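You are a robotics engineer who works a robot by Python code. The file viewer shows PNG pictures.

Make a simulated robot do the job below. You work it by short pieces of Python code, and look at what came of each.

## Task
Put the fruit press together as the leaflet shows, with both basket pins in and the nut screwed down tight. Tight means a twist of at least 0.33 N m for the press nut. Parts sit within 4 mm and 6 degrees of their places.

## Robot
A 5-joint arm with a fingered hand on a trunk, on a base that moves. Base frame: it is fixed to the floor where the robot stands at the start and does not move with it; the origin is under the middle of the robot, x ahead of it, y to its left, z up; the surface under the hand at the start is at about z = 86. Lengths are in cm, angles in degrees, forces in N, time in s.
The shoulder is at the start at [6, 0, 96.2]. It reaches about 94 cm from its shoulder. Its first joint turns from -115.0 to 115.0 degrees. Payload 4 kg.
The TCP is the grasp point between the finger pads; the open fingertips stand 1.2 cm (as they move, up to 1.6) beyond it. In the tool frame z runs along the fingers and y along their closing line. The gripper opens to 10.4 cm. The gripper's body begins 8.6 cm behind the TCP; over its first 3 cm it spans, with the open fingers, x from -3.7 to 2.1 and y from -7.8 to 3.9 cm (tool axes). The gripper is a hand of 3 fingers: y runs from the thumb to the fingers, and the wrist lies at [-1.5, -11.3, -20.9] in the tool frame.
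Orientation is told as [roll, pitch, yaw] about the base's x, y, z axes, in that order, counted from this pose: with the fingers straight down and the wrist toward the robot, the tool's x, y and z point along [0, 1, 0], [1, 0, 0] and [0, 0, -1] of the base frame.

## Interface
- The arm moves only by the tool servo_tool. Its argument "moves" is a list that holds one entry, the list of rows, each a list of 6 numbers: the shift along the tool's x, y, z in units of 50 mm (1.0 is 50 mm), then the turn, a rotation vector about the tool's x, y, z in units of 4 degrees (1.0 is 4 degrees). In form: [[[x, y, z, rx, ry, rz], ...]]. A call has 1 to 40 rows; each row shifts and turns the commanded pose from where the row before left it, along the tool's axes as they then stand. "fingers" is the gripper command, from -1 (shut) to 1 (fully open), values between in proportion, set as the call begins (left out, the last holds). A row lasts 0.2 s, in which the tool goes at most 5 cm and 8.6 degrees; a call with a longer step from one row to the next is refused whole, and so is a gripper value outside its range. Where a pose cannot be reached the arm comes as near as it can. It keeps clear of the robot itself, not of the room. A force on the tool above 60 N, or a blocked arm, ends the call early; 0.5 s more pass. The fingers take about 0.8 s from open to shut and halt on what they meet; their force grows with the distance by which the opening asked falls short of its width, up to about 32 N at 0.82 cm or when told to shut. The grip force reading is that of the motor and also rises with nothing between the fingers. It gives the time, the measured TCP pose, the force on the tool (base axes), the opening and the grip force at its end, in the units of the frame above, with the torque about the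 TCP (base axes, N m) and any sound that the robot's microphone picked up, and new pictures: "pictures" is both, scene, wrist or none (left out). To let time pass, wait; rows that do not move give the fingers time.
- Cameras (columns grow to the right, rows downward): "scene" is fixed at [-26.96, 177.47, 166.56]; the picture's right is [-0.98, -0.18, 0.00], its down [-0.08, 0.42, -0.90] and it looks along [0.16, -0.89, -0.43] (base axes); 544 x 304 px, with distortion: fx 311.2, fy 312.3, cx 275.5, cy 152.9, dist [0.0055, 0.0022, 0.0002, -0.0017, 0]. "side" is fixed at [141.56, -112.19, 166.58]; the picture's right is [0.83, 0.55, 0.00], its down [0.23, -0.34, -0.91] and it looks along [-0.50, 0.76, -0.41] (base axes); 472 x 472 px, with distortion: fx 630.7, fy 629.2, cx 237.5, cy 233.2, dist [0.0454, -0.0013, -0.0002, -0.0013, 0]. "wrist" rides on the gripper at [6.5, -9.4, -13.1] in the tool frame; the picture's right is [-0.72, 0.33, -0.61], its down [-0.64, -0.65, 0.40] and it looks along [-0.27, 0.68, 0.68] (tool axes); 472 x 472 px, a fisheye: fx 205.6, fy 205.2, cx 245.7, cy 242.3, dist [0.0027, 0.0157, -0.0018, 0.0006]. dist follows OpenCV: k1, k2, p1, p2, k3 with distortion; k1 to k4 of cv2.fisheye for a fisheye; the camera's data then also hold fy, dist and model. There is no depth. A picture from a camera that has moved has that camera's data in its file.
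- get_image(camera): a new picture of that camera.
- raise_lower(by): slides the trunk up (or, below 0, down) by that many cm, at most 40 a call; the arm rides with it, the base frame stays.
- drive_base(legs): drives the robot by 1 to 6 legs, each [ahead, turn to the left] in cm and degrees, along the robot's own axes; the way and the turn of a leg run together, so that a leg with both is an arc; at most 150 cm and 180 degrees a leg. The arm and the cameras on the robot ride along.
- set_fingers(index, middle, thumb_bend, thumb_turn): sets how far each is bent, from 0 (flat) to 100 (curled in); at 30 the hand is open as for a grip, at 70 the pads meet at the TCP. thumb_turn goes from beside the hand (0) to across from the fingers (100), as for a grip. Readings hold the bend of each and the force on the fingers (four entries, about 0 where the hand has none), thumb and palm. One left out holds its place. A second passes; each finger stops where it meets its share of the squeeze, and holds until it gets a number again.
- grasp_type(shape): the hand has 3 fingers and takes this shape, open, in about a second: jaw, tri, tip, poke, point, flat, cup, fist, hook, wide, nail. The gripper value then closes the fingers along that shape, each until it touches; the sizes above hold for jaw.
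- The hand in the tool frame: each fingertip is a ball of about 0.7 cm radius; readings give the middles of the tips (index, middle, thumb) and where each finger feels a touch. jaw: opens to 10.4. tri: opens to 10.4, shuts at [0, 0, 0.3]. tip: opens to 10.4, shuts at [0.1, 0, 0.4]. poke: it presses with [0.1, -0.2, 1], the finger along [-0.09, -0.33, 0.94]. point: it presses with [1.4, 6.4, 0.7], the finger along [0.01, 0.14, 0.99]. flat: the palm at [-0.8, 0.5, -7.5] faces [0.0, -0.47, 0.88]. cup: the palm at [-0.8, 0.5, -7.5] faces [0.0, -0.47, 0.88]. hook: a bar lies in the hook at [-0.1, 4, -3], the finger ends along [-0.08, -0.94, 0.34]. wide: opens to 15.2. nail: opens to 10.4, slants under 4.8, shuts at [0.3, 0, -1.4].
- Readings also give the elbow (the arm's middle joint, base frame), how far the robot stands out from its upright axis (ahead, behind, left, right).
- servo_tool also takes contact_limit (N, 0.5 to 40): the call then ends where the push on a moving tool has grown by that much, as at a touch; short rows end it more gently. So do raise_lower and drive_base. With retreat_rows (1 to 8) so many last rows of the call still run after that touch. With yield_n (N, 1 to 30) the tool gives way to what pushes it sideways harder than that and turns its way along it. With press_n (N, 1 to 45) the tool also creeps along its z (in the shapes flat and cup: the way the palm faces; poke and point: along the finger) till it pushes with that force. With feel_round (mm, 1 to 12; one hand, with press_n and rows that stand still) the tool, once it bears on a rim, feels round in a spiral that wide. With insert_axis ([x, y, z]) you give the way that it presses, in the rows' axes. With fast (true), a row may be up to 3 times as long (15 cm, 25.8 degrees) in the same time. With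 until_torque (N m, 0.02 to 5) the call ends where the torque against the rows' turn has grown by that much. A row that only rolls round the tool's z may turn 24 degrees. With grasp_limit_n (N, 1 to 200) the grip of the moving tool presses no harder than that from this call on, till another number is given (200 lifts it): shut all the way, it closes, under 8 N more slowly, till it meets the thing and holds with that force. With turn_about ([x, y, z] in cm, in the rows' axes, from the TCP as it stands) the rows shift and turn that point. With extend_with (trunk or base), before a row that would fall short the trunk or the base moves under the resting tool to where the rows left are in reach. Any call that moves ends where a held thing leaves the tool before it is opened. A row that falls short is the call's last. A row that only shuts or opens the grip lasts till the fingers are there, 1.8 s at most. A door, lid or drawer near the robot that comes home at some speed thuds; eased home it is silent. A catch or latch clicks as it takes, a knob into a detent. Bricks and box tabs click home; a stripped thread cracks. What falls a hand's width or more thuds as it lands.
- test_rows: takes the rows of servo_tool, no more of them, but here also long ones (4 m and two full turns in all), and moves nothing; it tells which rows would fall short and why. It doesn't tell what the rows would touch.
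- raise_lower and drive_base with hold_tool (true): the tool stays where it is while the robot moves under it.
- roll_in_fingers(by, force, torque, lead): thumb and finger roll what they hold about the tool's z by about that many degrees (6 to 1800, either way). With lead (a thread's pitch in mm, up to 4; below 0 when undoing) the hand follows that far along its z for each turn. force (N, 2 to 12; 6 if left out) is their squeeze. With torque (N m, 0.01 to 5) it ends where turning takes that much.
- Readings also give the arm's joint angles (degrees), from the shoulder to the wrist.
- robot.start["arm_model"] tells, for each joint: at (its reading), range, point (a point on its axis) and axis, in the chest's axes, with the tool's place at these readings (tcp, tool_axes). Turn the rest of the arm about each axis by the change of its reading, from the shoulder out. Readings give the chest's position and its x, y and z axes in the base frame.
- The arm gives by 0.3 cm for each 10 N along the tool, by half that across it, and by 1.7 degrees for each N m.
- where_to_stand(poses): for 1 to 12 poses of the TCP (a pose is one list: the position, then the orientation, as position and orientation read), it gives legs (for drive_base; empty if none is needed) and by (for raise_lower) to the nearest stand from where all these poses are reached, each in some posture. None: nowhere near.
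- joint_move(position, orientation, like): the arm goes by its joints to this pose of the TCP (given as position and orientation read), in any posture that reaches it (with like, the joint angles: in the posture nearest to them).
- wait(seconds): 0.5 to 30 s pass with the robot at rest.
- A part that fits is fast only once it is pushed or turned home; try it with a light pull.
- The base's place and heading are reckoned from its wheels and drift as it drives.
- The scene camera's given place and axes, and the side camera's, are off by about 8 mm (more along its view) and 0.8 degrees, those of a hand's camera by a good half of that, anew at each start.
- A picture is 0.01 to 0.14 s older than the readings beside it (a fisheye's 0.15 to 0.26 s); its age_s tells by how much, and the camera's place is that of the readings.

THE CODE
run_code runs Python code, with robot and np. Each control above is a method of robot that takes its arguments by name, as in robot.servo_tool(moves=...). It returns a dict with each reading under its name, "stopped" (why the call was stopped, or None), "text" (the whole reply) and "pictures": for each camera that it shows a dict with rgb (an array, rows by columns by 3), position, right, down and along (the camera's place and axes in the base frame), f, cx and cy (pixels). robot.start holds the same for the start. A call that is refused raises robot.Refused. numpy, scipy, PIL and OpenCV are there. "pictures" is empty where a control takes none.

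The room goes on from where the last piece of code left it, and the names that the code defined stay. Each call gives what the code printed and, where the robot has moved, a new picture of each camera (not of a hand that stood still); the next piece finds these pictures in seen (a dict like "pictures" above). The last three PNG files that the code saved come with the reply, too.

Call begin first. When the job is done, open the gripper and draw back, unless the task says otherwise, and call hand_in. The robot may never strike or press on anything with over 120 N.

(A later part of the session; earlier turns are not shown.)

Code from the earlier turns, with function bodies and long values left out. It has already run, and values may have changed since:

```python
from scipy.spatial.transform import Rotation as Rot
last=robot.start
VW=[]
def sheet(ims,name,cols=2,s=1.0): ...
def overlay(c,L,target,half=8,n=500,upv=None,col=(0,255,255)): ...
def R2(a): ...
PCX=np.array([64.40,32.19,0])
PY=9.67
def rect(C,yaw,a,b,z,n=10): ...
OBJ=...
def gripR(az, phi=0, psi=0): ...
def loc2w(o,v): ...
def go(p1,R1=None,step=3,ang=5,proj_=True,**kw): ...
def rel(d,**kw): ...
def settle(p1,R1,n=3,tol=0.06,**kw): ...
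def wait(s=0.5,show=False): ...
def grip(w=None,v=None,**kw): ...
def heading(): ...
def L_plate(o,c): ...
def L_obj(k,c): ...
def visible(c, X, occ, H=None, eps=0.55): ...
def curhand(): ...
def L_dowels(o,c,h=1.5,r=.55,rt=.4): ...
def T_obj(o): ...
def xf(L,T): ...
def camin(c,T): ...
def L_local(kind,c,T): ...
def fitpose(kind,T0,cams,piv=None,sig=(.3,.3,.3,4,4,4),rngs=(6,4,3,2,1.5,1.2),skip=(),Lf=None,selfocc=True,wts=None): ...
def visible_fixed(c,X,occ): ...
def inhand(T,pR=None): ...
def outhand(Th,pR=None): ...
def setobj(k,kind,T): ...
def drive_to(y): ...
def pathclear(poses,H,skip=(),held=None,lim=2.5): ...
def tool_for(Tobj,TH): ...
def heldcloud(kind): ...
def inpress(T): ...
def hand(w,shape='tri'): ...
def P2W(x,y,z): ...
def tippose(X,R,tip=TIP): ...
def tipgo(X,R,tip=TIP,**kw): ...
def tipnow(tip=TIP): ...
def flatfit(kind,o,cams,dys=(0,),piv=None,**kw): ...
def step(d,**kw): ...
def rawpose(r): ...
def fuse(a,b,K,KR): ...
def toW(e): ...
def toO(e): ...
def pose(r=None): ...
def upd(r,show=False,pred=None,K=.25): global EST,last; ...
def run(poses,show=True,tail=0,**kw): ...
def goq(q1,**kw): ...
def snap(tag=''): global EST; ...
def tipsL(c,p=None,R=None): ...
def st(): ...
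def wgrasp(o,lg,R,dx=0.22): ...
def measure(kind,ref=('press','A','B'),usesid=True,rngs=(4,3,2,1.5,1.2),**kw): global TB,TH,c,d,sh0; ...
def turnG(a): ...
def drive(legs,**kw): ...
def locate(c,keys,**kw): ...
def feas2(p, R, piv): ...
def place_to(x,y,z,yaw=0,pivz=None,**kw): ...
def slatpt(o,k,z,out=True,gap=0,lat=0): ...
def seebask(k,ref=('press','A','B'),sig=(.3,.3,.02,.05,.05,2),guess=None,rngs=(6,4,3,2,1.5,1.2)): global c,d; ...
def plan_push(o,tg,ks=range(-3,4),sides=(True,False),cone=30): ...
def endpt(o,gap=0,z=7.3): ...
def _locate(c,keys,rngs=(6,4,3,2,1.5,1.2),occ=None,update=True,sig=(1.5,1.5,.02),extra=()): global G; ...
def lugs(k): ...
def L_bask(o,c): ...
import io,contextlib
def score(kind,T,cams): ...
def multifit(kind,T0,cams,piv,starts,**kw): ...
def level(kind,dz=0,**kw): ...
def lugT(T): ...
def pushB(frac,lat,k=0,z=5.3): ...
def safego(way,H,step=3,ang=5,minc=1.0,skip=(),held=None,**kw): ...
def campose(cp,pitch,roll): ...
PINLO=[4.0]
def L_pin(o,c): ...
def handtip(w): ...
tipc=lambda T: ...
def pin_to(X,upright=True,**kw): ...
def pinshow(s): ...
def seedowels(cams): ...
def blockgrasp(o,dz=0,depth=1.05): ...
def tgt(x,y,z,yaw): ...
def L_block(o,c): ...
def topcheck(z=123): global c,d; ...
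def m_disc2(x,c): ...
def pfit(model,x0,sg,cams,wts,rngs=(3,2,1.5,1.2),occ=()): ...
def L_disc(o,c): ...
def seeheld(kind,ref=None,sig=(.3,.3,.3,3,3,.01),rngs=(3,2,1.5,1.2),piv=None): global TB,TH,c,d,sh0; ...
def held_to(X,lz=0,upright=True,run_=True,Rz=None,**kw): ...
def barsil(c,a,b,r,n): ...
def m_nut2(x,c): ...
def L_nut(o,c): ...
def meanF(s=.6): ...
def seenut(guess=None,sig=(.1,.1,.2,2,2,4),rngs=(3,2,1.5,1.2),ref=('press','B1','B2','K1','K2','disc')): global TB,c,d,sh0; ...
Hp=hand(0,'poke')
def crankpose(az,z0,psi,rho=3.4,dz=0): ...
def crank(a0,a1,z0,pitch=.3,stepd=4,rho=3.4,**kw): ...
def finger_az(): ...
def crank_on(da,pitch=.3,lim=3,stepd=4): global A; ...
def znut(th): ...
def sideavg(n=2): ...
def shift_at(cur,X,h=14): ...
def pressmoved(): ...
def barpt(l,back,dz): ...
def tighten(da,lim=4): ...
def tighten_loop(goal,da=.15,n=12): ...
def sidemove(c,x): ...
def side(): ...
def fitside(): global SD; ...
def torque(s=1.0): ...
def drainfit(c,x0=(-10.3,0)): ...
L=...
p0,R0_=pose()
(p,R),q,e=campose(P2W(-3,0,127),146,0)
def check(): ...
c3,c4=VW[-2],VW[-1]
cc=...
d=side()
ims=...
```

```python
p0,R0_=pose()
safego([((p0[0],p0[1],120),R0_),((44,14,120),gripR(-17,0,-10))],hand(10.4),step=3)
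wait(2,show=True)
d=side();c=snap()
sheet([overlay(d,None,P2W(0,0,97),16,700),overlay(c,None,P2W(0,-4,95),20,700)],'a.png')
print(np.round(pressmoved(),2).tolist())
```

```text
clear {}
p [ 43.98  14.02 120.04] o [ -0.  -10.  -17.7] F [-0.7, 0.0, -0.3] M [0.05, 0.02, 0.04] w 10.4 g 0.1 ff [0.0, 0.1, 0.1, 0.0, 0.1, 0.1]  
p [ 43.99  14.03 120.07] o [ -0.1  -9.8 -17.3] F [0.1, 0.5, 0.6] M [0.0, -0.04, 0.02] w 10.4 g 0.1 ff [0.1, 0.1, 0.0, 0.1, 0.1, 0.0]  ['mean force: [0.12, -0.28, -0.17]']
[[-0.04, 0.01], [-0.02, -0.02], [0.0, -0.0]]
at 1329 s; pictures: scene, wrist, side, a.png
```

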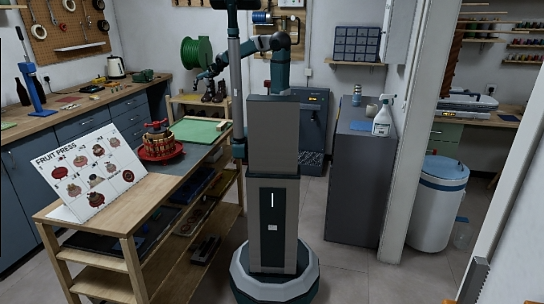

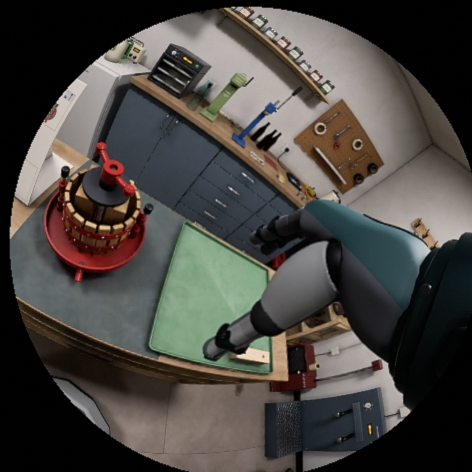

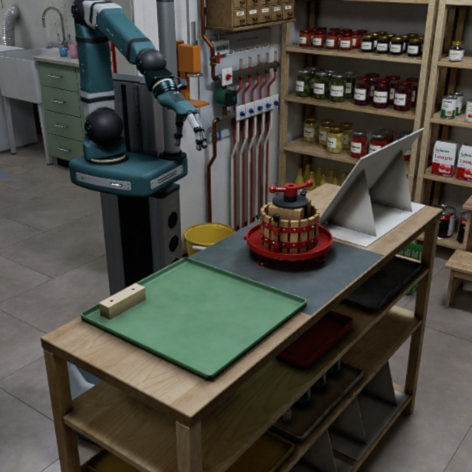

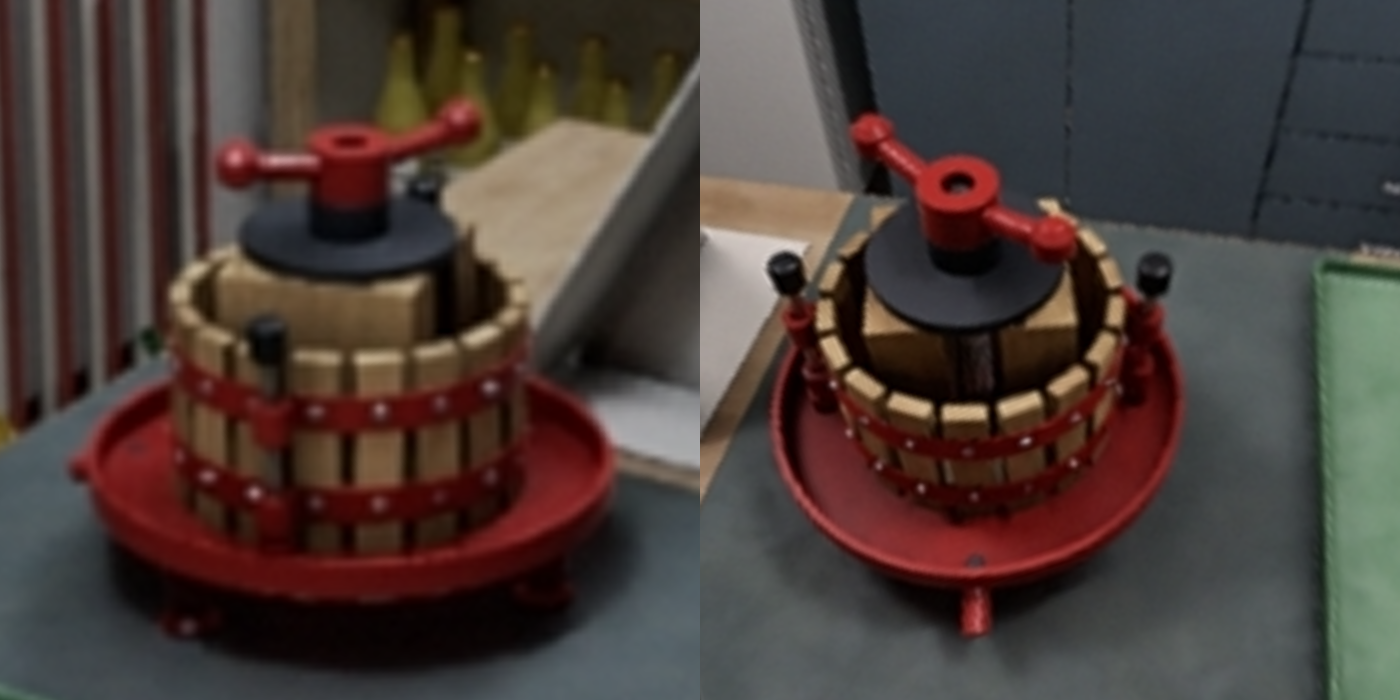

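Request:
hand_in()

```text
Handed in.
```

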